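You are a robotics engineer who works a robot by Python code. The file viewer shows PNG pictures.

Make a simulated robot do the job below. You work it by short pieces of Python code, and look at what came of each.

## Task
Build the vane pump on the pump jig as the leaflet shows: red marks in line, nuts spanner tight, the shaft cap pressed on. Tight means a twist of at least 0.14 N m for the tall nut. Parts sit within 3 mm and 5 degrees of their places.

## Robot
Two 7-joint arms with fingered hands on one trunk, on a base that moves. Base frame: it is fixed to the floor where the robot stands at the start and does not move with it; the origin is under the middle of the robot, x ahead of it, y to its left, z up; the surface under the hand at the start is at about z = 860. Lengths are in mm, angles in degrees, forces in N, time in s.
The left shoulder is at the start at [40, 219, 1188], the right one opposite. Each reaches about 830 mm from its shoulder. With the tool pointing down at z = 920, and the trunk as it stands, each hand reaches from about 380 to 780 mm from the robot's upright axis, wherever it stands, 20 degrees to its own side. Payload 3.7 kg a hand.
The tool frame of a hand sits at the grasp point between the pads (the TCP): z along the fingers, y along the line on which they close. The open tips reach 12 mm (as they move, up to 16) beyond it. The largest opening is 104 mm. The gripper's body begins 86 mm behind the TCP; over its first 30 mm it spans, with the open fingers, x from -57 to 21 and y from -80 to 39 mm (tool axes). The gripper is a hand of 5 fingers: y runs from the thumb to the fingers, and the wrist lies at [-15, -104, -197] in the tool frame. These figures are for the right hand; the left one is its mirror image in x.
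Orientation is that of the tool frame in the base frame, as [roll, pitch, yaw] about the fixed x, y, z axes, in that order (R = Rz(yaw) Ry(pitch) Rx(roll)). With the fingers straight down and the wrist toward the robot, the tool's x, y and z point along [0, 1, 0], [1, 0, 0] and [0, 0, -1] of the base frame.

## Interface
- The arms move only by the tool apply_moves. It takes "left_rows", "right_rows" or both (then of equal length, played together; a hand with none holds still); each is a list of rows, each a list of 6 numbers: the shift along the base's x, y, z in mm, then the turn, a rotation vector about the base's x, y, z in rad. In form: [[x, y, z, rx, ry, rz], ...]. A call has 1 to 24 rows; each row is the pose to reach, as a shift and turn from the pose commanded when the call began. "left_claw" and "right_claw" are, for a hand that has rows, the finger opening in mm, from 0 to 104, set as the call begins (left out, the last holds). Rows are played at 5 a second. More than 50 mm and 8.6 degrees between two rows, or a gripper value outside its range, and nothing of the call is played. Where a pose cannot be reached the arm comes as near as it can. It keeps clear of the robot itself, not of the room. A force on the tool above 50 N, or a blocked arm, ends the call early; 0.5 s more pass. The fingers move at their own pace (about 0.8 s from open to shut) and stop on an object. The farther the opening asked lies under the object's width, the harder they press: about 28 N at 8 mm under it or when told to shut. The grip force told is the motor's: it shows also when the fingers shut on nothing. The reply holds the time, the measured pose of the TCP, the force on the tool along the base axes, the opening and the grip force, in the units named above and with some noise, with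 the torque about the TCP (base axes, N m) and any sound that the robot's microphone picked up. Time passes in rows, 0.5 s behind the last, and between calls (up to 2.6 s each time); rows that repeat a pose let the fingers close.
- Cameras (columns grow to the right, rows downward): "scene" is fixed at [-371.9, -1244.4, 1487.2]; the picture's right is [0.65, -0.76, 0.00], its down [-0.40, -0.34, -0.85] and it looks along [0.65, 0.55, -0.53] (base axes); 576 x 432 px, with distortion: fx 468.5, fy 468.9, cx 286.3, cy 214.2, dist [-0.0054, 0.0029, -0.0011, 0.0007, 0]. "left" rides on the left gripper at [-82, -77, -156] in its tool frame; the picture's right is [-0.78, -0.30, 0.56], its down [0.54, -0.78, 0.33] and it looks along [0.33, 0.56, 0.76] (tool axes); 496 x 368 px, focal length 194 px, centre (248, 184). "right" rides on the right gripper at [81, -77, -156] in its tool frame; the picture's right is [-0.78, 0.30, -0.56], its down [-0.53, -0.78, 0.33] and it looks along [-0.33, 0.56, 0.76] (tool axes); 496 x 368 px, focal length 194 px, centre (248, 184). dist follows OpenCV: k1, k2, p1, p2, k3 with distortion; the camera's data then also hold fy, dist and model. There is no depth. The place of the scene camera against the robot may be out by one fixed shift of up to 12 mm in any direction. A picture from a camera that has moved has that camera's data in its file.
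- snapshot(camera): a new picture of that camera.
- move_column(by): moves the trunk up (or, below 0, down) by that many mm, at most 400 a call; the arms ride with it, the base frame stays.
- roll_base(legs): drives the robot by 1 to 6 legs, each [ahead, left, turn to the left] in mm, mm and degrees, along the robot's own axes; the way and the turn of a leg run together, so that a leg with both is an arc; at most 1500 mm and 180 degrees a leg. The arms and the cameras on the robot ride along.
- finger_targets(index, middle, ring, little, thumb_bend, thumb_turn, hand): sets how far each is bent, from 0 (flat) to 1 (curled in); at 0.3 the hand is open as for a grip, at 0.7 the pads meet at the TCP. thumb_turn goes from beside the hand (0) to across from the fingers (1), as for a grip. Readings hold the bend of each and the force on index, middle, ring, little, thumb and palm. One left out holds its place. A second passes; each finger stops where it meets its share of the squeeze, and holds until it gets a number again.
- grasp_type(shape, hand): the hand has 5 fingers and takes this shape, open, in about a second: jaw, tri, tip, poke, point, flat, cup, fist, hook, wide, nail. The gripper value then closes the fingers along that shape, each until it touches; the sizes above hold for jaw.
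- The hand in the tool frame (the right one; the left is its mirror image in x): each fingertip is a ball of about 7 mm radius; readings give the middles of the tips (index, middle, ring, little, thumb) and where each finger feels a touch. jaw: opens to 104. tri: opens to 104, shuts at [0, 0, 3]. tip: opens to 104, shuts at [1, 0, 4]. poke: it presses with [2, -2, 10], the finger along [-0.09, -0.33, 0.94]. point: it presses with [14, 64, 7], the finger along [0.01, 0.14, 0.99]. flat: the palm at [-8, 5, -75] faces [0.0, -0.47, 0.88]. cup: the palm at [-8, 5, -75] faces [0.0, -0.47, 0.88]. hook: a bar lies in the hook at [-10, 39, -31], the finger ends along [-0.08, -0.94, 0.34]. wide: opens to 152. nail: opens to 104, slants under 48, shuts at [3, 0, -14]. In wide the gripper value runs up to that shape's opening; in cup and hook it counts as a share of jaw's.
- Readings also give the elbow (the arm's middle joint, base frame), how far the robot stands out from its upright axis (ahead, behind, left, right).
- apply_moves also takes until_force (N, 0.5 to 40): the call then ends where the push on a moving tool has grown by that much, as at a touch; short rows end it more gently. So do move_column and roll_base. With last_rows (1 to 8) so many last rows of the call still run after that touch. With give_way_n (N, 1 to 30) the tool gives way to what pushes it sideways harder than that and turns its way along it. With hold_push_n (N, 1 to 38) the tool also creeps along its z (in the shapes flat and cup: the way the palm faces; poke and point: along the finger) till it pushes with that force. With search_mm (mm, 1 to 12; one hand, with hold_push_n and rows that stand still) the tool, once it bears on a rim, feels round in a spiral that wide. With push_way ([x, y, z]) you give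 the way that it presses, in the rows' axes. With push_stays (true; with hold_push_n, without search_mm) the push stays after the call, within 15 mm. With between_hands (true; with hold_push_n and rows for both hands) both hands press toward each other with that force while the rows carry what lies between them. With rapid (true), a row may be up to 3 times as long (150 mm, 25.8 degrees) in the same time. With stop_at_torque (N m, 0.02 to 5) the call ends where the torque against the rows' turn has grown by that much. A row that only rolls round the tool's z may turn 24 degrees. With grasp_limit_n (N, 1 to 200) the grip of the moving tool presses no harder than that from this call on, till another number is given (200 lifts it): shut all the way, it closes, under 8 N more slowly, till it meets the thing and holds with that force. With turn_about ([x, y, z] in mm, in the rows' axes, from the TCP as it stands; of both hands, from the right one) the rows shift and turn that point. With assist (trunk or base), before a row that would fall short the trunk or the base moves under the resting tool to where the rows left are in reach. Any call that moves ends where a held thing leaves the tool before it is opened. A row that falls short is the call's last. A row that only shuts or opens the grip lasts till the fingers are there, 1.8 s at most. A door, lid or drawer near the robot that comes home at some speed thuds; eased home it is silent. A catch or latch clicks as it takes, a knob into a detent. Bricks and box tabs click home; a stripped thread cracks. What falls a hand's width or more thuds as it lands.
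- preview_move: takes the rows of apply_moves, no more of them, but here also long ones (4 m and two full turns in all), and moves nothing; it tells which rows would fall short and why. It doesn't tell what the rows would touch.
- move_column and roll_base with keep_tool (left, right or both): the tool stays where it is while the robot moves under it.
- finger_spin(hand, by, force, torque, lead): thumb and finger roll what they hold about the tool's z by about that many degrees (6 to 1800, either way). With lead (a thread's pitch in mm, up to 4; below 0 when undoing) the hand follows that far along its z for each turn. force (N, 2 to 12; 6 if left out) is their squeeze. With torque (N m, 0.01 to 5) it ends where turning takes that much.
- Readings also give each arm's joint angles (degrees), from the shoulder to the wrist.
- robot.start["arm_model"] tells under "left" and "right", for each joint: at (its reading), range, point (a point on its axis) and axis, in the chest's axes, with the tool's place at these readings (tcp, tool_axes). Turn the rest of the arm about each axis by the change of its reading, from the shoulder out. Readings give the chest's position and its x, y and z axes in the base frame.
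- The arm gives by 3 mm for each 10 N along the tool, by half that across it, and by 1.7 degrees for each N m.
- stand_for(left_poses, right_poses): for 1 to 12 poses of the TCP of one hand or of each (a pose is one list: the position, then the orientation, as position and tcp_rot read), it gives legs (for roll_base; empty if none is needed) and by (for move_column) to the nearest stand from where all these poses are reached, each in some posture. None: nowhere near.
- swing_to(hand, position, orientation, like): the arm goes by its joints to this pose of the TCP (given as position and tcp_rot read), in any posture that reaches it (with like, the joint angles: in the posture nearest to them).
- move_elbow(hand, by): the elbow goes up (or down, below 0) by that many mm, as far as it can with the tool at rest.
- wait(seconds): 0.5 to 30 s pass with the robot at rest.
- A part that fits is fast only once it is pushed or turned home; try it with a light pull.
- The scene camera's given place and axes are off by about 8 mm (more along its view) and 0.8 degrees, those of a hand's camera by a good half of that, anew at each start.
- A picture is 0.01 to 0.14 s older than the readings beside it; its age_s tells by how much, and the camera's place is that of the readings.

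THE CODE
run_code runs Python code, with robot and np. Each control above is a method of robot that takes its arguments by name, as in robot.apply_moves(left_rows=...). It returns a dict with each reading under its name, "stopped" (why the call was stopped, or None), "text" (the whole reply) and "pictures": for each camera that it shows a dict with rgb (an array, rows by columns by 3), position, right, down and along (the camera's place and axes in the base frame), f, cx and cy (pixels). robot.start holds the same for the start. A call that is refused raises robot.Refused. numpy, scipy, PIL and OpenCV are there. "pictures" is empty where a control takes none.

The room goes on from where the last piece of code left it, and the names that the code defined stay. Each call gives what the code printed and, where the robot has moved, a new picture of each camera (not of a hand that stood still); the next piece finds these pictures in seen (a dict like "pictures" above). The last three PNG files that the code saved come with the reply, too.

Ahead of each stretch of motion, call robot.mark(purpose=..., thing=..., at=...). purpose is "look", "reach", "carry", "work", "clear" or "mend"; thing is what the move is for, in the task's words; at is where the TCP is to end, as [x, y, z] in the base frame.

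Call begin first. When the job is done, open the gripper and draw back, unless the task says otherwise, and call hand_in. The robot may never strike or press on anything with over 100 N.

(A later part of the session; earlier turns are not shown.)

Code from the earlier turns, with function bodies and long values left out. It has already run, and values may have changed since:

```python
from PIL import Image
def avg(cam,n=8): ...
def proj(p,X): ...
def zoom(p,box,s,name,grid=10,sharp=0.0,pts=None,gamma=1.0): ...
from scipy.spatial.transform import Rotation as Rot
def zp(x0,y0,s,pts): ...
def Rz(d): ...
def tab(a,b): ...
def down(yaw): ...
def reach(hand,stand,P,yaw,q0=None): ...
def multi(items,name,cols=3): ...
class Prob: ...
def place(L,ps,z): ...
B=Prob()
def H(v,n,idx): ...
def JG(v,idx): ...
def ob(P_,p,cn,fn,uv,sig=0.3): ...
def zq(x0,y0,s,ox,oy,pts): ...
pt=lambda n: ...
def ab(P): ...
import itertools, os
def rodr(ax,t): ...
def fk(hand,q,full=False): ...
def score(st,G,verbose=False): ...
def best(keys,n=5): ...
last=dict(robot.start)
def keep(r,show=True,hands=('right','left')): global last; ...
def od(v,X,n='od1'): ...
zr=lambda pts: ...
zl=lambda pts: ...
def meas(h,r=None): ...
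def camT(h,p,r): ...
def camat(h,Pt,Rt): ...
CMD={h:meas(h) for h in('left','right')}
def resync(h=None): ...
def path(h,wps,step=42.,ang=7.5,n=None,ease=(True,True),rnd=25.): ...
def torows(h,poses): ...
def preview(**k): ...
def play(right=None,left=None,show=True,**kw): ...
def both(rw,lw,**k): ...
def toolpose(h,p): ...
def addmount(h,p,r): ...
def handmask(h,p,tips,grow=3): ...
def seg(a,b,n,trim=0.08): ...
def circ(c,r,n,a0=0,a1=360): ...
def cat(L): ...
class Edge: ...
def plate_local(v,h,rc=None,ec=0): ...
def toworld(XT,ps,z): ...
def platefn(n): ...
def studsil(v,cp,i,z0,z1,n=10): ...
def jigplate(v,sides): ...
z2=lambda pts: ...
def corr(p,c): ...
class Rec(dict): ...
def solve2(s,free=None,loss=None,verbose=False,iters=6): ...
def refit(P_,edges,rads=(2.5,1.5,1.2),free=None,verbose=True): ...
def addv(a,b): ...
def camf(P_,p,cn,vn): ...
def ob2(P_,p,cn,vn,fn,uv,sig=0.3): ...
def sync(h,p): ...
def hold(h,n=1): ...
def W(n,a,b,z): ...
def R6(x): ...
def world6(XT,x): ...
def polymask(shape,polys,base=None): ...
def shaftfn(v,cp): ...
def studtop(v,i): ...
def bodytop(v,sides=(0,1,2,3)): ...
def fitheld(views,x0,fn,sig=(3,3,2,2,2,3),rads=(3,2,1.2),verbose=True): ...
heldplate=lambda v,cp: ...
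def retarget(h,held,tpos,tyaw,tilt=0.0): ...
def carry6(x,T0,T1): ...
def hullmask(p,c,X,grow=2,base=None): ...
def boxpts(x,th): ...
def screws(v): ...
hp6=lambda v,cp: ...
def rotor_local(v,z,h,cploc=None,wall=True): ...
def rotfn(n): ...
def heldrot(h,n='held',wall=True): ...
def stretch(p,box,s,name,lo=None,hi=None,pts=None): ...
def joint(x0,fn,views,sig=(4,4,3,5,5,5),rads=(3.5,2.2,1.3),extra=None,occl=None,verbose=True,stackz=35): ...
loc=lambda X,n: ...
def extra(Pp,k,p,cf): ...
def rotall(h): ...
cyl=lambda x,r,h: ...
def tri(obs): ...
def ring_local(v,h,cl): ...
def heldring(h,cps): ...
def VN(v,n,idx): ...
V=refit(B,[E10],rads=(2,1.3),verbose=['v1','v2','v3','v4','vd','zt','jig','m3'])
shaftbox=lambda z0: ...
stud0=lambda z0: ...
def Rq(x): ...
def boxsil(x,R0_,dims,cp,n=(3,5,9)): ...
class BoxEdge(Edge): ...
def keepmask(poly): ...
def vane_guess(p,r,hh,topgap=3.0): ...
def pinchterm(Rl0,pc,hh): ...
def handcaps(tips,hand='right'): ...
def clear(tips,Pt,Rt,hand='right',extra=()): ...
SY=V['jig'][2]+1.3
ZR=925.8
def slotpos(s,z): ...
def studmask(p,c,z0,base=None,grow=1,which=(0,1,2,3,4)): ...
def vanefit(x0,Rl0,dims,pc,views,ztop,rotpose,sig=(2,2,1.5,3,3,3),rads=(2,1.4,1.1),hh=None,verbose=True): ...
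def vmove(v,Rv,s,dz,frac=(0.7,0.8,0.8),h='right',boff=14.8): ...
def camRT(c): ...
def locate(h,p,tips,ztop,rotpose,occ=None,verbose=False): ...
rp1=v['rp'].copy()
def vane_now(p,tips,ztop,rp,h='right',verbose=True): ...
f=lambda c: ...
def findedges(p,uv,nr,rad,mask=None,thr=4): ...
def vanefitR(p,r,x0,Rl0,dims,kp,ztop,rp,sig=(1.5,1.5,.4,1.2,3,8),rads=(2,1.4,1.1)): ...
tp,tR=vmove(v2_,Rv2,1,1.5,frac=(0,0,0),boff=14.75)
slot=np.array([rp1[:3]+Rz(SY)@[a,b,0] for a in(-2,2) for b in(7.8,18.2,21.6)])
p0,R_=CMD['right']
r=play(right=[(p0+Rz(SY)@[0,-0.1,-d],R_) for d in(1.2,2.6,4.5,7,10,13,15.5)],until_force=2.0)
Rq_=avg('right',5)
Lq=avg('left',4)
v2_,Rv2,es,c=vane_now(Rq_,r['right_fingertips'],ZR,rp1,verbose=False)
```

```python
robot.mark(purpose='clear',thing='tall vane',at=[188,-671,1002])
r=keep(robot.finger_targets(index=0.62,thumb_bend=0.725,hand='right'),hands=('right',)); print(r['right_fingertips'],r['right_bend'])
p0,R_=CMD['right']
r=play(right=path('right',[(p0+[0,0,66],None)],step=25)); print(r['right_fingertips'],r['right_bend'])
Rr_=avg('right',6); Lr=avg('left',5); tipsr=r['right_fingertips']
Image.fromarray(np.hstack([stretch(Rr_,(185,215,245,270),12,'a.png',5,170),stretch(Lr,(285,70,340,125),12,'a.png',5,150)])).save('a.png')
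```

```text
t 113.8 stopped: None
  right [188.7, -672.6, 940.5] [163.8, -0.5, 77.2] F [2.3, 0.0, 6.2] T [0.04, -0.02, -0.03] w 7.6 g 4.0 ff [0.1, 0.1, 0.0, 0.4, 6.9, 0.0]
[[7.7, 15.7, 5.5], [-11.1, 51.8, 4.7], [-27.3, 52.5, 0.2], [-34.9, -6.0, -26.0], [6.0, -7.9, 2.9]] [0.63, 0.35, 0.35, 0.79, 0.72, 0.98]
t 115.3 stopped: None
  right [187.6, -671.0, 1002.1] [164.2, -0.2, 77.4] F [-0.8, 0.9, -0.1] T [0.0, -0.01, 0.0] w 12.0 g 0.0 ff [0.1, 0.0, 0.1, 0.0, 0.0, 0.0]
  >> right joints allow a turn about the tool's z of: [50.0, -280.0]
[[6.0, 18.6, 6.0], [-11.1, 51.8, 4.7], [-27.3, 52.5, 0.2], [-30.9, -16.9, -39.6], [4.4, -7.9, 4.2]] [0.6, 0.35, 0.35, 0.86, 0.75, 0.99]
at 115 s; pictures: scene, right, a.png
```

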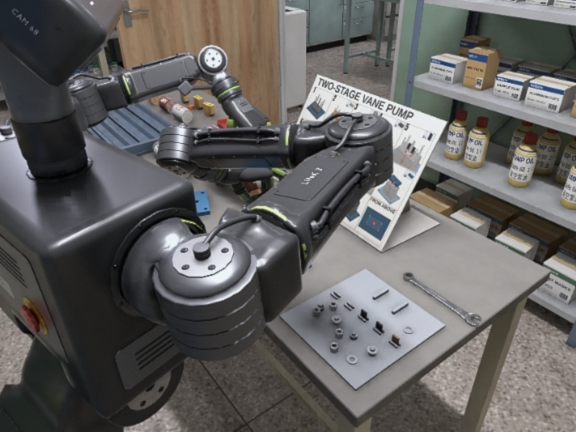

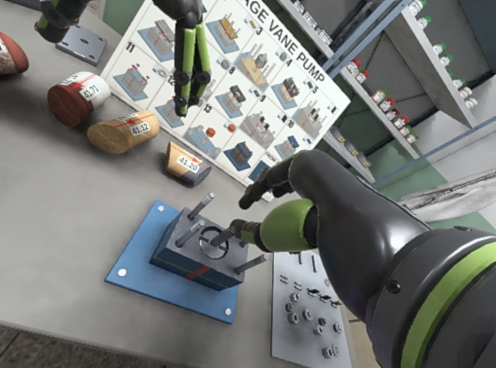

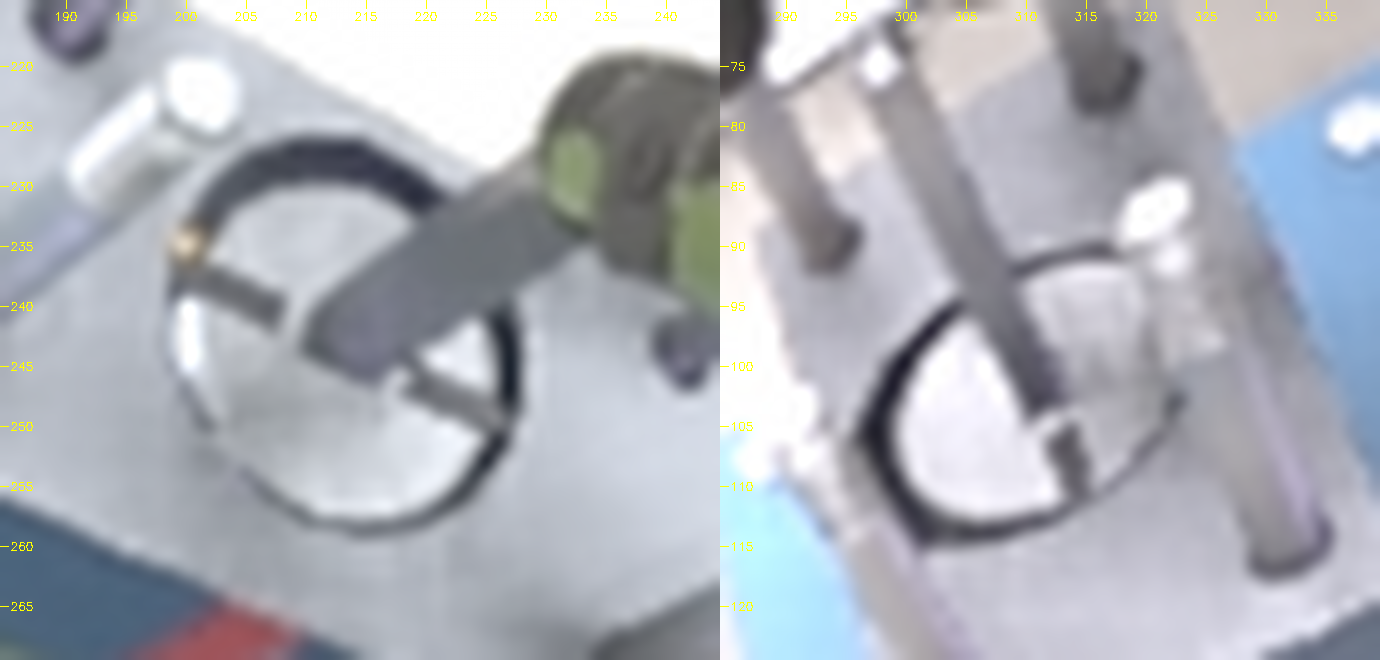

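```python
qL=np.array(last['left_joint angles']); qR=np.array(last['right_joint angles']); print(qL,qR,last['chest position'],last['robot x, y, heading'])
G2=[('left',(576,-267,875),-44),('left',(561,-394,872),12),('left',(442,-180,876),58),('left',(193,-678,935),78),('left',(193,-678,1010),78),('left',(193,-678,1010),60),('right',(165,-975,885),78),('right',(193,-678,965),78),('right',(239,-395,872),55),('right',(234,-865,1005),154),('left',(305,-525,1005),2)]
res=[]
for a,b,h,z in itertools.product((-345,-370,-395),(220,270,320,370),(-52,-44,-36),(1190,1140)):
    st=(*tab(a,b),h,z); o=[score(st,[g])[0] for g in G2]; res.append((round(min(o),1),round(min(o[:6]),1),a,b,h,z,np.round(o)))
res.sort(key=lambda r:-r[0]); [print(r) for r in res[:8]]; print()
res.sort(key=lambda r:-r[1]); [print(r) for r in res[:5]]
```

```text
[ 84.9  48.2 -75.4  77.9 116.1 -80.6 -59.6] [  95.4   -3.2  -95.2  113.8   49.8 -115.5  122.6] [-206.7, -743.3, 1172.2] [-210.0, -748.2, 0.4]
(np.float64(9.3), np.float64(13.6), -345, 270, -36, 1190, array([15., 61., 19., 14., 14., 20., 67., 15.,  9., 20., 23.]))
(np.float64(7.0), np.float64(12.2), -345, 270, -36, 1140, array([12., 57., 16., 14., 14., 20., 64., 15.,  7., 16., 24.]))
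(np.float64(6.0), np.float64(6.0), -345, 320, -36, 1140, array([15., 57., 12.,  6.,  6., 13., 62., 19., 16.,  8., 31.]))
(np.float64(5.9), np.float64(5.9), -345, 320, -36, 1190, array([18., 62., 15.,  6.,  6., 12., 62., 19., 12., 13., 30.]))
(np.float64(4.4), np.float64(14.2), -345, 270, -44, 1190, array([18., 60., 17., 14., 19., 22., 66., 22.,  4., 16., 16.]))
(np.float64(2.0), np.float64(10.4), -345, 220, -36, 1190, array([10., 60., 25., 15., 20., 24., 56., 14.,  2., 25., 18.]))
(np.float64(2.0), np.float64(13.5), -345, 270, -44, 1140, array([15., 57., 13., 18., 20., 24., 62., 22.,  2., 11., 17.]))
(np.float64(-1.2), np.float64(-1.2), -370, 270, -36, 1140, array([-1., 54., 21., 16., 16., 23., 64., 21.,  8., 13., 29.]))

(np.float64(-89.5), np.float64(15.6), -395, 370, -52, 1190, array([ 19.,  67.,  16.,  16.,  17.,  23., -49.,  49.,  14., -90.,  31.]))
(np.float64(-30.6), np.float64(15.3), -370, 320, -44, 1190, array([ 17.,  64.,  17.,  15.,  17.,  23.,  42.,  31.,  13., -31.,  27.]))
(np.float64(-63.3), np.float64(14.8), -395, 320, -52, 1190, array([ 15.,  63.,  19.,  15.,  17.,  22., -15.,  44.,   6., -63.,  25.]))
(np.float64(-32.2), np.float64(14.5), -370, 270, -52, 1140, array([ 14.,  55.,  16.,  16.,  19.,  22.,  50.,  35., -25., -32.,  16.]))
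(np.float64(4.4), np.float64(14.2), -345, 270, -44, 1190, array([18., 60., 17., 14., 19., 22., 66., 22.,  4., 16., 16.]))
at 115 s; pictures: none, as the robot has not moved
```

```python
def leg_to(x,y,hd):
    x0,y0,h0=last['robot x, y, heading']; d=Rz(h0)[:2,:2].T@np.array([x-x0,y-y0]); th=np.radians(hd-h0)
    if abs(th)>1e-4: d=np.linalg.solve(np.array([[np.sin(th),-(1-np.cos(th))],[1-np.cos(th),np.sin(th)]])/th,d)
    return [float(round(d[0],1)),float(round(d[1],1)),float(round(hd-h0,2))]
tgt=tab(-352,278); lg=leg_to(*tgt,-39); print(tgt,lg)
robot.mark(purpose='reach',thing='middle plate',at=[561,-394,872])
r=keep(robot.roll_base(legs=[lg])); resync(); print(r['robot x, y, heading'],r['chest position'])
```

```text
[ -92.56 -334.79] [-26.3, 437.6, -39.4]
t 118.8 stopped: None
  right [260.4, -529.2, 1002.5] [164.2, -0.3, 38.1] F [-0.1, 0.4, 1.0] T [0.01, 0.02, -0.02] w 8.4 g 0.0 ff [0.1, 0.0, 0.1, 0.1, 0.0, 0.1]
  left [446.5, -488.4, 1004.4] [179.9, 0.1, -37.2] F [-0.8, 0.0, -0.3] T [0.02, 0.0, 0.03] w 103.7 g 0.0 ff [0.1, 0.0, 0.0, 0.0, 0.0, 0.1]
[-97.8, -332.8, -38.7] [-91.7, -334.0, 1171.0]
at 119 s; pictures: scene, right, left
```

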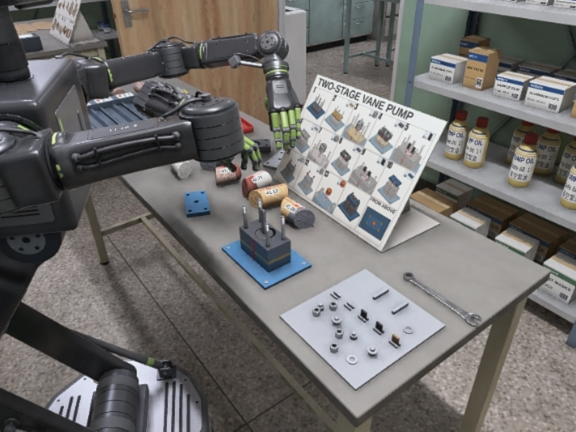

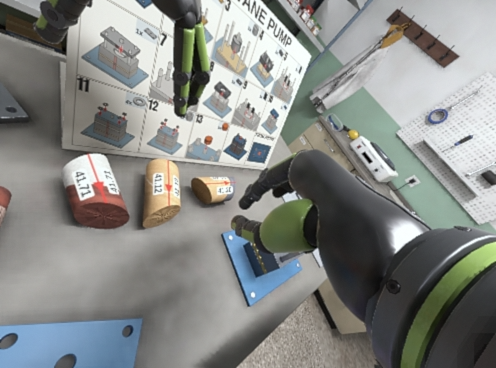

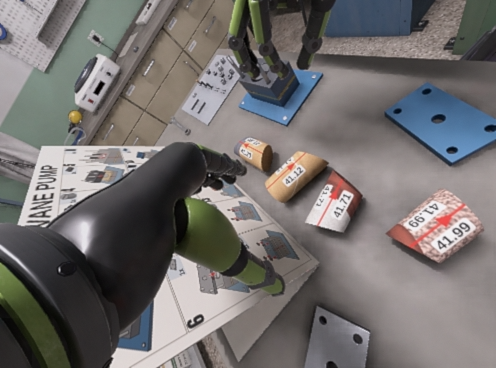

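```python
Rv1=avg('right',3); Lv1=avg('left',4); addmount('left',Lv1,last); addmount('right',Rv1,last); tipsLv=last['left_fingertips']
zoom(Rv1,(55,0,305,175),5,'a.png',sharp=.4,grid=20)
sync('left',Lv1); sync('right',Rv1)
ym=V['mid'][2]+90
pr,pl=both([(W('jig',45,30,1022),75),(W('jig',70,-110,1020),130),(W('jig',78,-175,1005),154)],[(W('jig',215,345,990),-12),(W('mid',-12,0,945),ym),(W('mid',-3,0,918),ym)],step=36,ang=7.5)
print(len(pr)); preview(right=pr,left=pl);
```

```text
sync left [ 443.96 -487.77 1003.06] [179.89   0.15 -37.2 ]
sync right [ 258.32 -529.08 1002.69] [164.13  -0.25  38.17]
18
every row is in reach
left fingertips at the last pose, as now bent (base frame): [[567.0, -448.0, 917.0], [584.0, -446.0, 916.0], [601.0, -443.0, 920.0], [615.0, -437.0, 939.0], [549.0, -333.0, 918.0]]
right fingertips at the last pose, as now bent (base frame): [[236.0, -845.0, 999.0], [266.0, -823.0, 1000.0], [281.0, -829.0, 1004.0], [255.0, -893.0, 1057.0], [226.0, -867.0, 1002.0]]
at 119 s; pictures: scene, a.png
```

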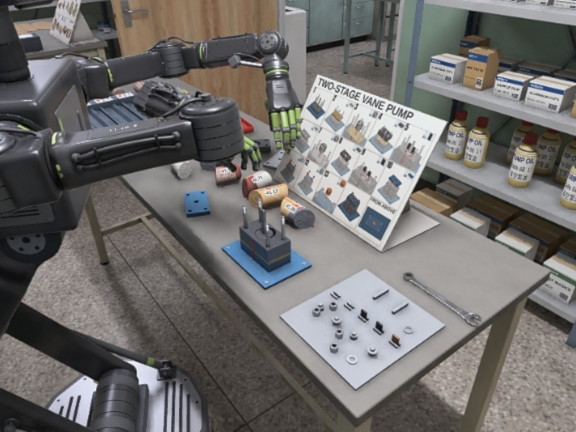

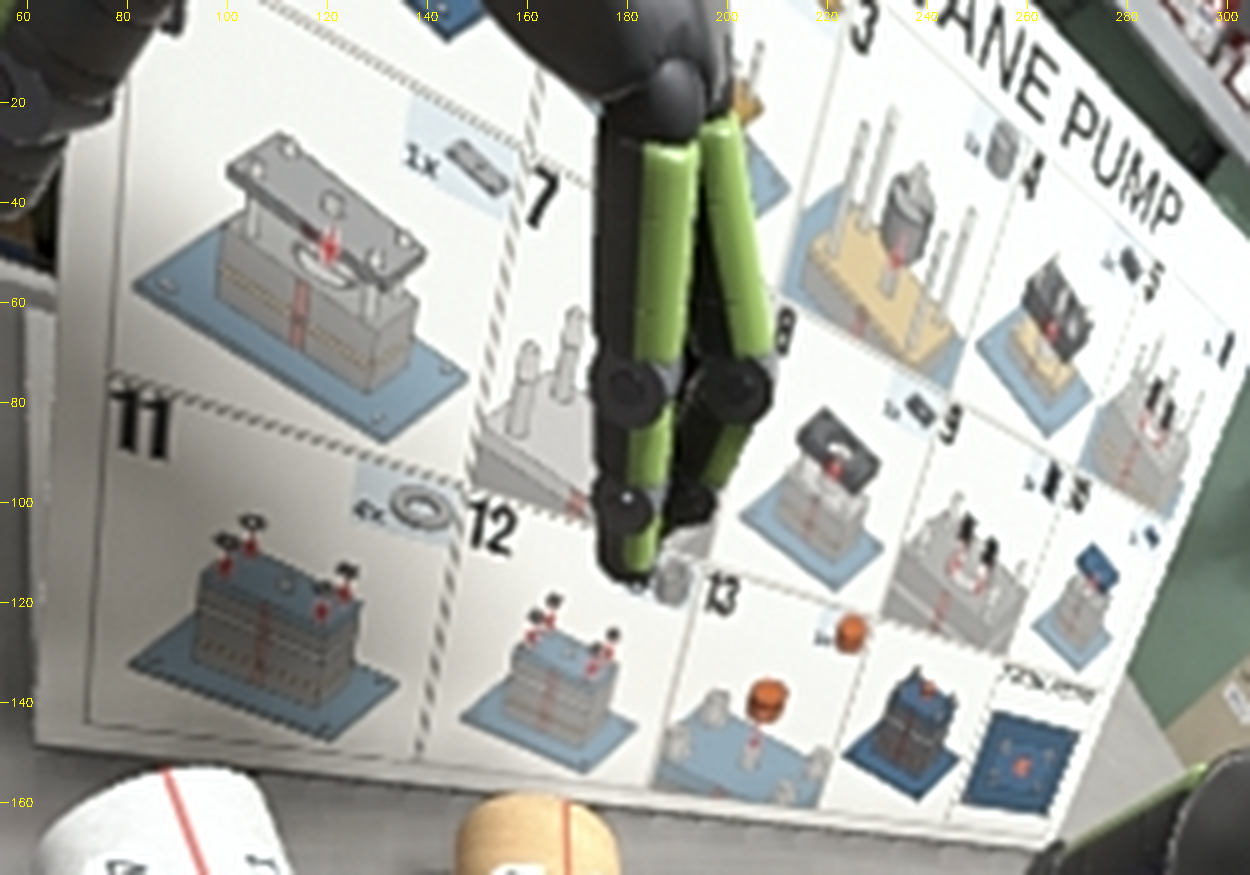

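```python
r=play(right=pr,left=pl,left_claw=68,right_claw=16)
print(r['left_fingertips'],r['right_fingertips'],r['right_shape'],r['left_joint angles'],r['right_joint angles'])
Lw=avg('left',5); Rw=avg('right',5); addmount('left',Lw,r); addmount('right',Rw,r); tipsLw=r['left_fingertips']; tipsRw=r['right_fingertips']
mLw=handmask('left',Lw,tipsLw)
Em=Edge(Lw,camf(B,Lw,'cL','Lw'),platefn('mid'),mLw); Es2=Edge(Lw,camf(B,Lw,'cL','Lw'),platefn('ringS'),mLw)
mLv=handmask('left',Lv1,tipsLv)
Eb2=Edge(Lv1,camf(B,Lv1,'cL','Lv1'),platefn('blue'),mLv); Em2=Edge(Lv1,camf(B,Lv1,'cL','Lv1'),platefn('mid'),mLv)
Ej2=Edge(Lv1,camf(B,Lv1,'cL','Lv1'),lambda v,cp:cat([screws(v),jigplate(v,(2,3))]),polymask((368,496),[[(215,0),(340,0),(335,45),(300,70),(296,100),(270,112),(238,92),(232,60)]],mLv))
V=refit(B,[Em,Es2,Eb2,Em2,Ej2],rads=(4,2.5,1.3),verbose=['cL','cR','zt','mid','ringS','blue','jig','Lw','Lv1']); ZT=V['zt'][0]
Em.show(V,(200,150,496,368),4,'a.png',[Es2]);
```

```text
t 123.5 stopped: None
  right [234.4, -866.2, 1006.7] [-179.7, -0.1, 153.7] F [0.7, -0.3, 0.9] T [0.01, -0.03, 0.0] w 14.3 g 0.0 ff [0.0, 0.0, 0.1, 0.1, 0.1, 0.0]
  left [559.7, -390.6, 920.4] [-179.8, -0.2, 11.9] F [0.3, 0.2, -0.7] T [0.01, 0.01, -0.04] w 68.9 g 0.0 ff [0.2, 0.0, 0.0, 0.1, 0.0, 0.1]
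  >> left joints allow a turn about the tool's z of: [70.0, -200.0] | right joints allow a turn about the tool's z of: [220.0, -10.0]
[[-5.7, 41.4, 4.2], [11.7, 41.1, 4.3], [27.0, 42.1, -0.1], [42.8, 44.0, -12.7], [-0.5, -41.4, 3.2]] [[1.3, 15.5, 4.1], [-9.4, -4.0, -46.1], [-24.6, -6.6, -54.5], [-36.9, -7.7, -61.7], [-0.1, -15.7, 3.8]] tip [76.3, 65.6, -80.2, 81.1, 102.5, -53.4, -30.6] [89.6, 26.0, -78.3, 37.1, 117.5, -96.4, -87.6]
cR [ 0.08  0.31  0.2   0.58 -1.47 -5.67 -0.11 -0.89 -0.37] +- [0.06 0.07 0.04 0.64 0.52 0.95 0.14 0.29 0.3 ]
cL [-0.24 -0.64  0.18 -1.01  2.14  1.64  0.22 -0.37 -1.19] +- [0.08 0.08 0.05 0.69 0.63 1.07 0.22 0.31 0.28]
zt [862.47] +- [1.07]
jig [ 192.8  -677.73  -12.05] +- [0.31 0.34 0.06]
blue [ 238.74 -393.38  -34.99    9.72] +- [0.32 0.31 0.08 0.41]
ringS [ 574.86 -266.18 -134.1    18.6 ] +- [0.44 0.37 0.14 0.46]
mid [ 559.44 -392.42  -78.26    8.49] +- [0.38 0.36 0.13 0.46]
Lw [ 0.11  0.04 -0.08  0.19 -0.8  -0.15 -0.   -0.    0.  ] +- [0.06 0.07 0.07 0.29 0.31 0.34 0.   0.   0.  ]
Lv1 [ 0.04 -0.1  -0.04 -0.54  0.29 -1.04 -0.    0.    0.  ] +- [0.05 0.06 0.05 0.32 0.33 0.29 0.   0.   0.  ]
wrms 0.502 2617
at 124 s; pictures: scene, right, left, a.png
```

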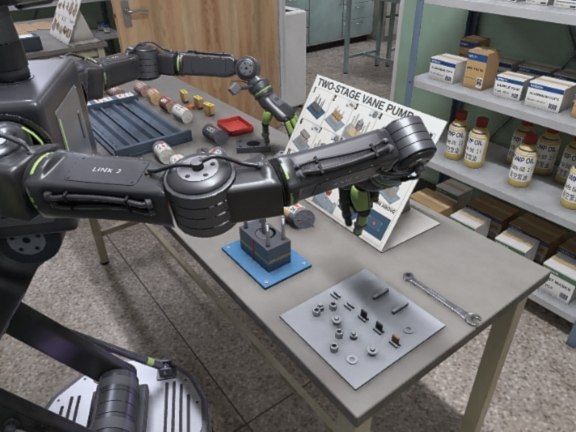

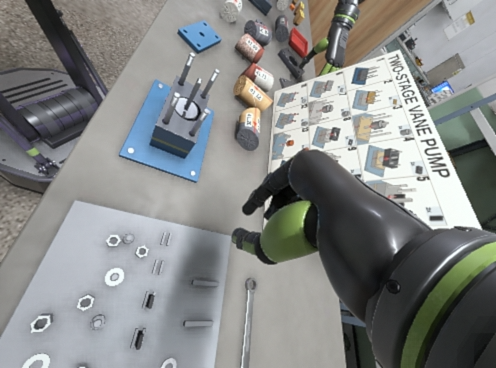

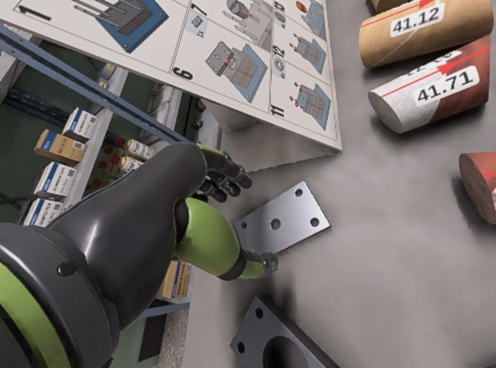

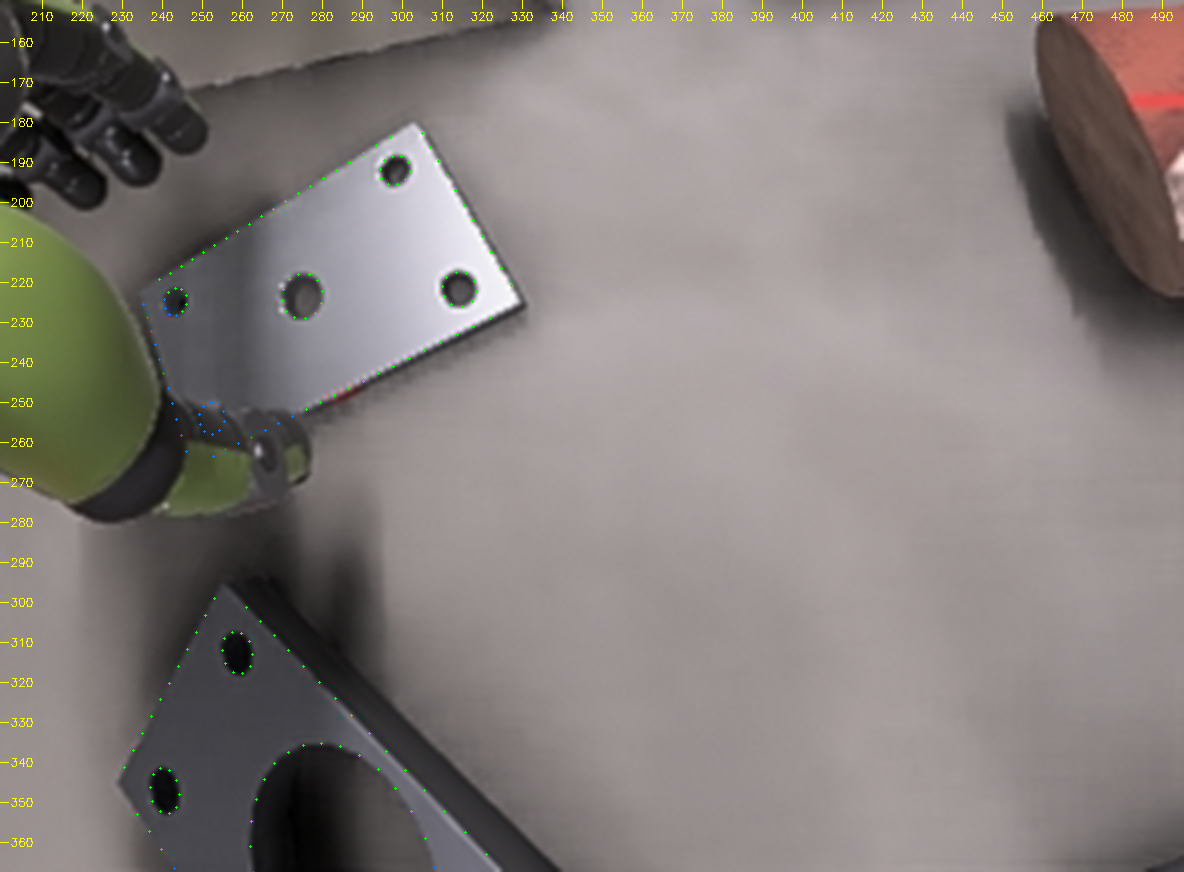

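```python
sync('left',Lw); ym=V['mid'][2]+90; g=W('mid',0.0,0.0,ZT+13.5)
r=play(left=path('left',[(g+[0,0,28],ym),(g,ym)],step=18,rnd=8,ease=(True,True)))
Lx=avg('left',3); Pt,Rt=toolpose('left',Lx); addmount('left',Lx,r); e=g-Pt; print('err',e,Rt.T@e)
p0,R_=CMD['left']; e[2]=0
r=play(left=[(p0+e-[0,0,d],R_) for d in(1.5,3,4.5,6)],until_force=2.5,grasp_limit_n=24); print(r.get('left_touch'))
Lx=avg('left',3); print(toolpose('left',Lx)[0])
zoom(Lx,(200,150,340,290),7,'a.png',gamma=.8);
```

```text
sync left [ 561.03 -389.49  920.12] [-179.72   -0.05   11.92]
t 124.8 stopped: None
  left [557.5, -394.1, 876.0] [179.9, -0.3, 11.5] F [-0.4, -0.3, -0.1] T [-0.02, 0.06, 0.02] w 68.9 g 0.0 ff [0.0, 0.1, 0.0, 0.1, 0.0, 0.0]
  >> left joints allow a turn about the tool's z of: [70.0, -190.0]
err [ 1.09  0.88 -0.16] [ 1.25 -0.64  0.16]
t 126.3 stopped: stopped in row 4 (left hand): the force on the tool changed by as much as was asked; the commanded pose now lies on the row's line, as far along as the tool got
  left [560.3, -391.9, 871.3] [179.8, -0.3, 11.5] F [-0.2, 1.1, 1.3] T [-0.05, -0.05, 0.02] w 65.7 g 0.0 ff [0.0, 1.1, 0.0, 0.1, 0.1, 0.1]
  >> left joints allow a turn about the tool's z of: [70.0, -190.0] | stopped in row 4 (left hand): the force on the tool changed by as much as was asked; the commanded pose now lies on the row's line, as far along as the tool got
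[None, [7.0, 40.7, 12.2], None, None, None]
[ 559.48 -391.59  871.35]
at 126 s; pictures: scene, left, a.png
```

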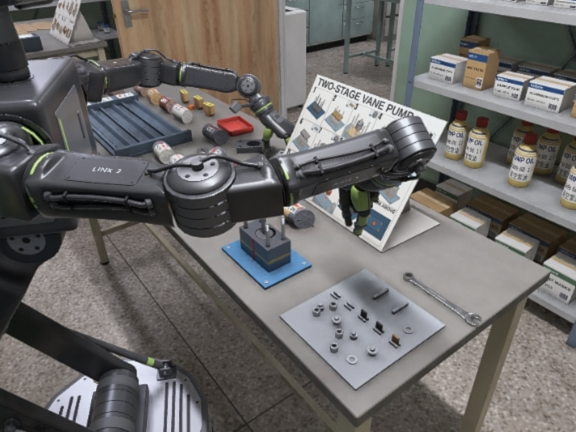

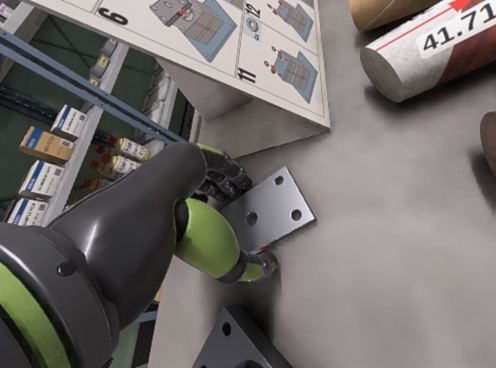

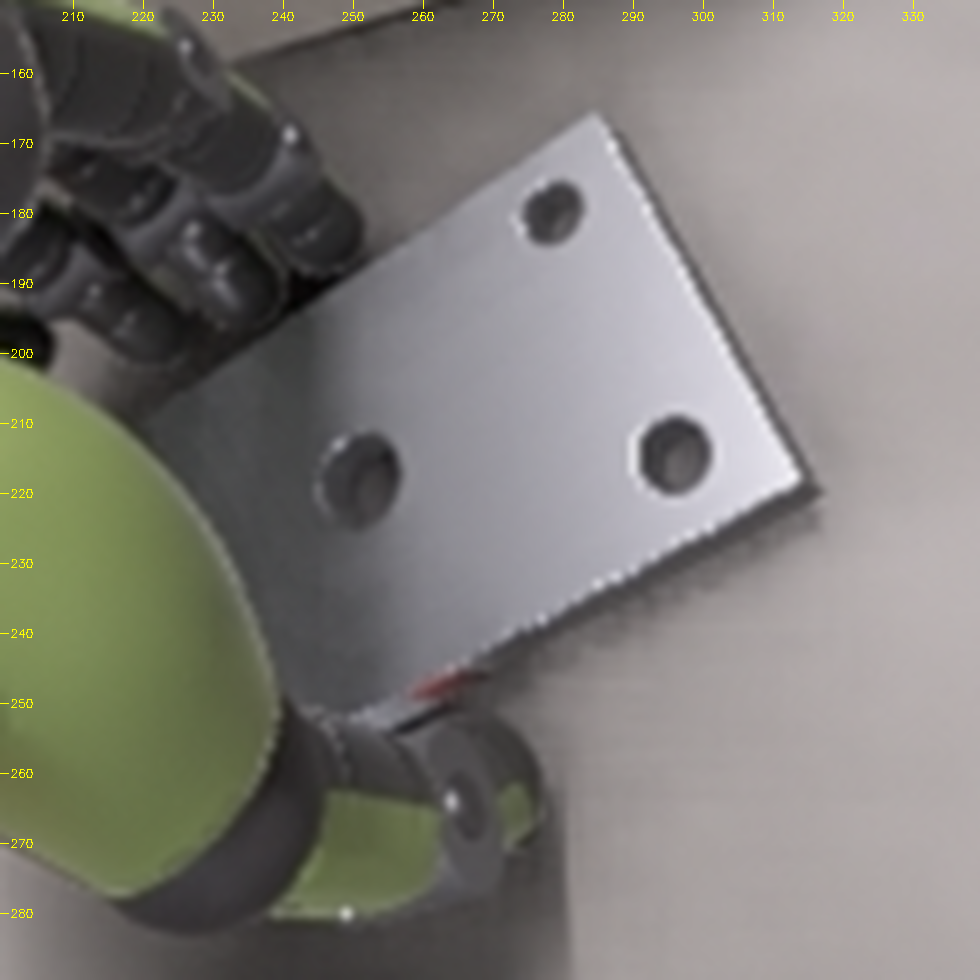

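```python
p0,R_=CMD['left']
r=play(left=[(p0+[0,0,0.3],R_)],left_claw=45,grasp_limit_n=22); print(r['left_fingertips'],r.get('left_touch'))
robot.mark(purpose='carry',thing='middle plate',at=[193,-678,934])
if r['left_finger_force']>5:
    p0,R_=CMD['left']; o=Rz(V['mid'][2])@[-1,0,0]
    r=play(left=[(p0+o*k+[0,0,d],R_) for k,d in((0,3),(0,10),(2,22),(5,36))]); print(r['left_fingertips'],r.get('left_touch'))
Ly=avg('left',4); tipsLy=r['left_fingertips']
B.pr['zt']=(np.array([860.0]),np.array(0.3))
V=B.solve(loss='cauchy',verbose=['cL','cR','zt','jig','jd','mid','ringS','blue','v3','v4','rotS']); dZ=V['zt'][0]-ZT; ZT=V['zt'][0]; ZS=ZT+V['jd'][4]; ZSH=ZT+V['jd'][5]; ZR+=dZ; print(dZ,ZS,ZR)
zoom(Ly,(200,150,340,290),7,'a.png',gamma=.8);
```

```text
t 127.6 stopped: None
  left [560.1, -392.6, 871.7] [180.0, -0.3, 11.4] F [-0.4, -0.1, -0.3] T [0.04, 0.03, -0.05] w 49.4 g 19.1 ff [11.1, 6.3, 2.5, 0.1, 20.1, 0.1]
  >> left joints allow a turn about the tool's z of: [60.0, -190.0]
[[-5.4, 32.6, 3.8], [10.7, 33.7, 3.8], [28.1, 31.4, -0.1], [42.7, 30.5, -11.8], [-0.9, -33.9, 3.1]] [[-5.8, 29.2, 4.6], [10.5, 28.8, 4.7], [27.8, 28.1, 1.3], None, [-0.7, -29.1, 2.7]]
t 128.9 stopped: None
  left [559.2, -386.5, 907.6] [179.9, -0.3, 11.5] F [0.6, -0.2, -5.1] T [-0.05, -0.01, -0.04] w 49.9 g 16.6 ff [9.6, 5.5, 1.3, 0.0, 15.8, 0.0]
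  >> left joints allow a turn about the tool's z of: [70.0, -200.0]
[[-5.4, 32.6, 3.8], [11.0, 33.2, 3.2], [26.8, 30.2, -0.4], [43.4, 28.6, -12.2], [-0.6, -34.0, 3.2]] [[-6.7, 29.4, 4.1], [10.4, 28.8, 3.3], [26.3, 29.0, 5.7], None, [0.0, -29.2, 3.8]]
cR [ 0.08  0.31  0.2  -0.42 -0.72 -4.05 -0.1  -0.84 -0.35] +- [0.06 0.07 0.04 0.46 0.41 0.6  0.14 0.29 0.3 ]
cL [-0.24 -0.63  0.17  0.11  2.76  3.3   0.22 -0.38 -1.23] +- [0.08 0.08 0.05 0.48 0.56 0.76 0.22 0.31 0.28]
zt [860.16] +- [0.29]
jd [ 58.98  83.99   4.96  27.86 118.79 119.8 ] +- [0.12 0.14 0.39 0.4  0.38 0.5 ]
jig [ 192.81 -677.86  -12.04] +- [0.32 0.34 0.06]
blue [ 238.73 -393.47  -34.99    9.87] +- [0.32 0.3  0.08 0.41]
ringS [ 574.94 -266.22 -134.1    18.67] +- [0.44 0.37 0.14 0.46]
mid [ 559.49 -392.49  -78.26    8.58] +- [0.38 0.36 0.13 0.46]
rotS [ 441.27 -179.45   17.97] +- [0.82 0.56 1.65]
v3 [ 172.54 -938.95  -10.25   23.8 ] +- [0.42 0.55 1.46 0.74]
v4 [ 164.64 -975.54   -9.4    23.68] +- [0.4  0.61 1.06 0.62]
wrms 0.502 2617
-2.315290794665316 978.9452643705675 923.4847092053346
at 129 s; pictures: scene, left, a.png
```

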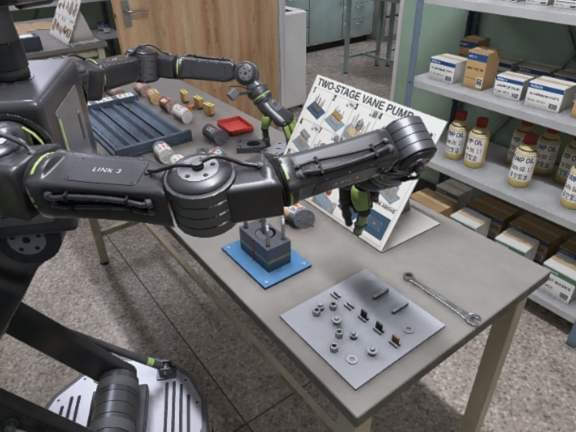

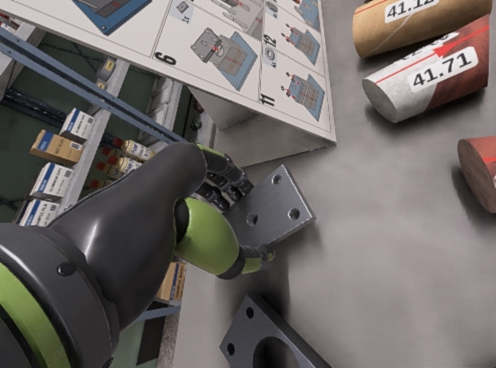

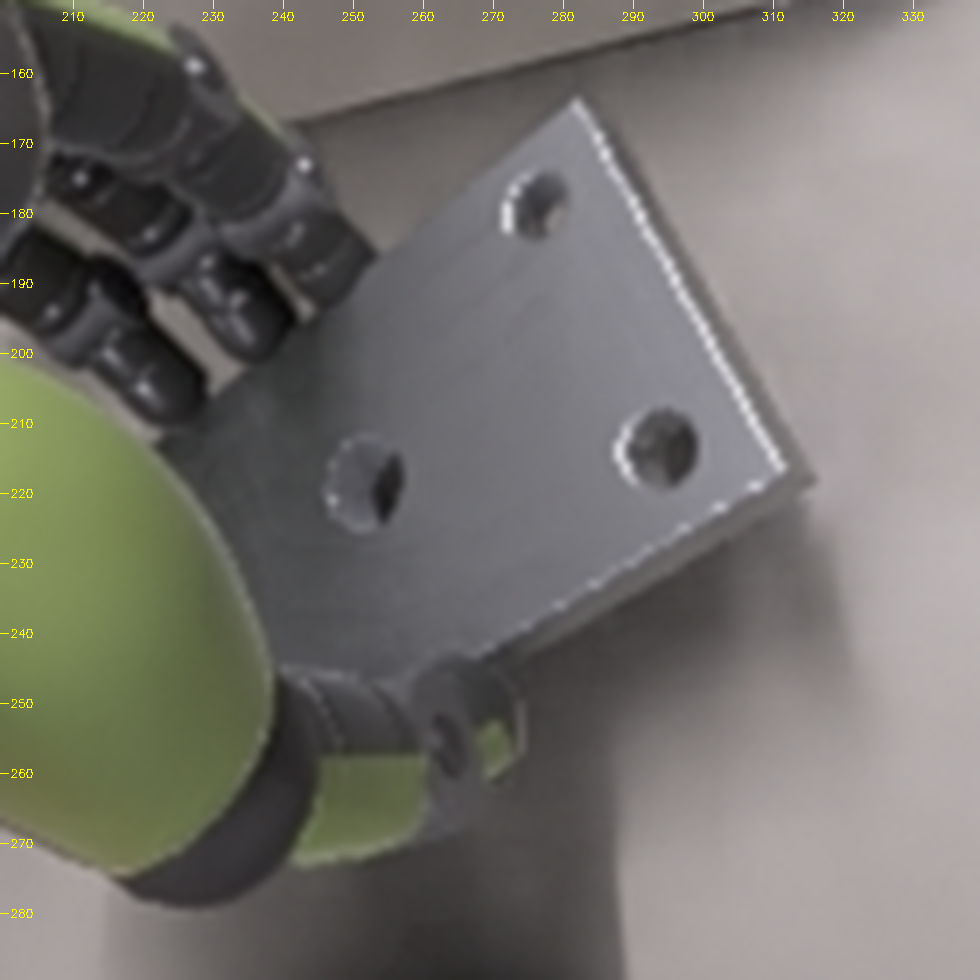

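```python
Pt,Rt=toolpose('left',Ly); mLy=handmask('left',Ly,tipsLy,1)
c=corr(Ly,V['cL']); Pp=Prob(); Pp.v=dict(V); x0=np.r_[Pt+Rt@[0,0,3],0,0,V['mid'][2]]; Pp.add('held',x0,(3,3,3,10,10,4))
uv=zp(200,150,7,[(664,449),(539,205),(364,482),(786,468),(577,97)]); a_,b_,sa,sb=V['dim']
Pp.terms.append(lambda v:(proj(c,np.array([(-sa,-sb,0),(sa,-sb,0),(0,0,0),(-a_,-b_,0),(a_,-b_,0)])@R6(v['held']).T+v['held'][:3])-uv)/0.5)
Pp.solve(free=['held'],verbose=True)
e=Edge(Ly,lambda v:c,heldring(8.5,x0),mLy); v=refit(Pp,[e],rads=(1.5,1.2),free=['held'])
hm=v['held']; print('centre in tool',Rt.T@(hm[:3]-Pt))
for q in r['left_touch']:
    if q: print(q,'in plate',R6(hm).T@(Pt+Rt@q-hm[:3]))
e.show(v,(210,150,330,270),8,'a.png');
```

```text
held [ 560.17 -386.06  904.11   -5.4     0.17  -77.55] +- [0.68 0.81 1.41 1.23 1.46 0.45]
wrms 0.259 10
held [ 559.55 -385.15  905.21   -5.8     1.35  -77.52] +- [0.23 0.36 0.83 0.61 0.62 0.24]
wrms 0.378 73
centre in tool [ 0.35 -1.56  2.13]
[-6.7, 29.4, 4.1] in plate [30.89 -7.36 -1.93]
[10.4, 28.8, 3.3] in plate [30.53  9.57  0.66]
[26.3, 29.0, 5.7] in plate [31.04 25.63 -0.04]
[0.0, -29.2, 3.8] in plate [-27.59   0.33  -2.39]
at 129 s; pictures: a.png
```

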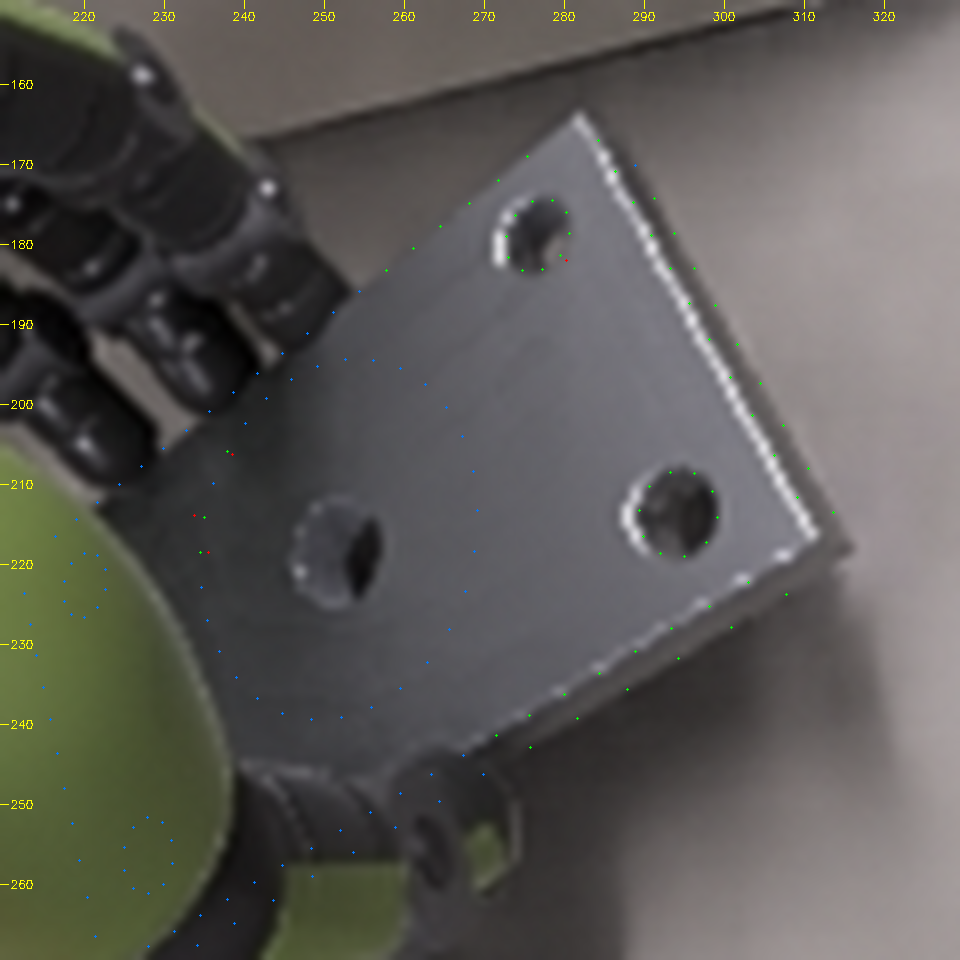

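```python
def heldflat(h,cps):
    def f(v,cp):
        x=v['held']; cl=Rz(cps[5]).T@(cp-cps[:3]); a,b=v['dim'][:2]; L=[plate_local(v,0)]
        if cl[0]<-a-15: L.append(seg((-a,b,-h),(-a,-b,-h),14))
        if cl[1]>b+15: L.append(seg((-a,b,-h),(a,b,-h),10))
        if cl[1]<-b-15: L.append(seg((-a,-b,-h),(a,-b,-h),10))
        return world6(cat(L),x)
    return f
sync('left',Ly)
tp,tR=retarget('left',hm,W('jig',0,0,ZSH+9+8.5),V['jig'][2],1.0)
R0c=CMD['left'][1]; dw=Rot.from_matrix(tR@R0c.T).as_rotvec(); Ri_=lambda s:Rot.from_rotvec(dw*s).as_matrix()@R0c
ps=path('left',[(W('jig',270,372,950),Ri_(.08)),(W('jig',160,350,1000),Ri_(.35)),(W('jig',20,110,1016),tR),(tp+[2,12,10],tR),(tp,tR)],step=33,ang=5.5,rnd=20); print(len(ps))
preview(left=ps)
r=play(left=ps); print(r.get('left_touch'))
La=avg('left',5); Ra=avg('right',5); addmount('left',La,r)
x0=carry6(hm,toolpose('left',Ly),toolpose('left',La)); BLUE=False
def joint(x0,fn,views,sig=(4,4,3,5,5,5),rads=(3.5,2.2,1.3),extra=None,occl=None,verbose=True,stackz=35,studs=(1,2)):
    Pp=Prob(); Pp.v=dict(V); Pp.add('held',x0,sig); es=[]; free=['held']
    for k,(h,p,tips,m) in enumerate(views):
        cn='cR' if h=='right' else 'cL'; vn='vw%d'%k; cf=camf(Pp,p,cn,vn); free.append(vn); c=corr(p,V[cn])
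        hm_=handmask(h,p,tips,1); mh=hm_ if m is None else hm_|m
        es.append(Edge(p,cf,fn,mh)); ms=handmask(h,p,tips,3)
        if m is not None: ms=ms|m
        if occl is not None: ms=hullmask(p,c,occl,3,ms)
        stack=hullmask(p,c,np.array([W('jig',a*29,b*53,z) for a in(-1,1) for b in(-1,1) for z in(ZT+5,ZT+stackz)]),2,ms)
        near=[i for i in range(4) if np.linalg.norm(JG(V,['S%d'%i])[0]-c['position'])<290]
        sd=(1,2) if loc(c['position'],'jig')[1]<0 else (0,3)
        es.append(Edge(p,cf,lambda v,cp,near=near,sd=sd:cat([studtop(v,i) for i in near]+[studsil(v,cp,i,min(stackz+4,98),103,5) for i in sd]),ms))
        es.append(Edge(p,cf,lambda v,cp:screws(v),stack))
        if extra: extra(Pp,k,p,cf)
    v=refit(Pp,es,rads=rads,free=free,verbose=verbose)
    if verbose: print('rel jig',loc(v['held'][:3],'jig')+[0,0,ZT],'tilt',v['held'][3:5],'dyaw',v['held'][5]-V['jig'][2])
    return v,es,Pp
v,es,Pp=joint(x0,heldflat(8.5,x0),[('left',La,r['left_fingertips'],None),('right',Ra,r['right_fingertips'],None)],occl=boxpts(x0,9),stackz=64)
es[0].show(v,(205,150,385,310),5.5,'a.png',es[1:3],gamma=.8); es[3].show(v,(110,10,250,190),6,'b.png',es[4:6],gamma=.8); 
```

```text
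sync left [ 559.51 -386.74  907.34] [179.81  -0.25  11.53]
19
every row is in reach
left fingertips at the last pose, as now bent (base frame): [[225.0, -692.0, 996.0], [230.0, -676.0, 998.0], [229.0, -660.0, 1004.0], [231.0, -645.0, 1017.0], [161.0, -672.0, 996.0]]
t 133.1 stopped: None
  left [193.2, -681.3, 1001.5] [178.6, -6.0, 77.1] F [0.8, -0.5, -4.9] T [0.0, 0.04, -0.01] w 49.3 g 15.8 ff [9.0, 5.0, 1.0, 0.0, 14.8, 0.0]
  >> left joints allow a turn about the tool's z of: [190.0, -40.0]
[[-6.1, 29.4, 4.0], [11.1, 29.5, 5.1], [30.5, 27.4, 8.3], None, [0.2, -29.3, 3.1]]
held [ 191.98 -679.73  996.57   -0.52    0.43  -10.45] +- [0.19 0.2  0.29 0.14 0.28 0.17]
vw0 [ 0.13  0.11 -0.09  0.58 -1.36  0.05 -0.   -0.    0.  ] +- [0.06 0.06 0.06 0.26 0.26 0.29 0.   0.   0.  ]
vw1 [ 0.   -0.13 -0.04 -0.77 -0.31 -0.31 -0.    0.    0.  ] +- [0.05 0.05 0.06 0.28 0.3  0.34 0.   0.   0.  ]
wrms 0.681 249
rel jig [ -0.42  -2.   996.57] tilt [-0.52  0.43] dyaw 1.5869188261017477
at 133 s; pictures: scene, left, a.png, b.png
```

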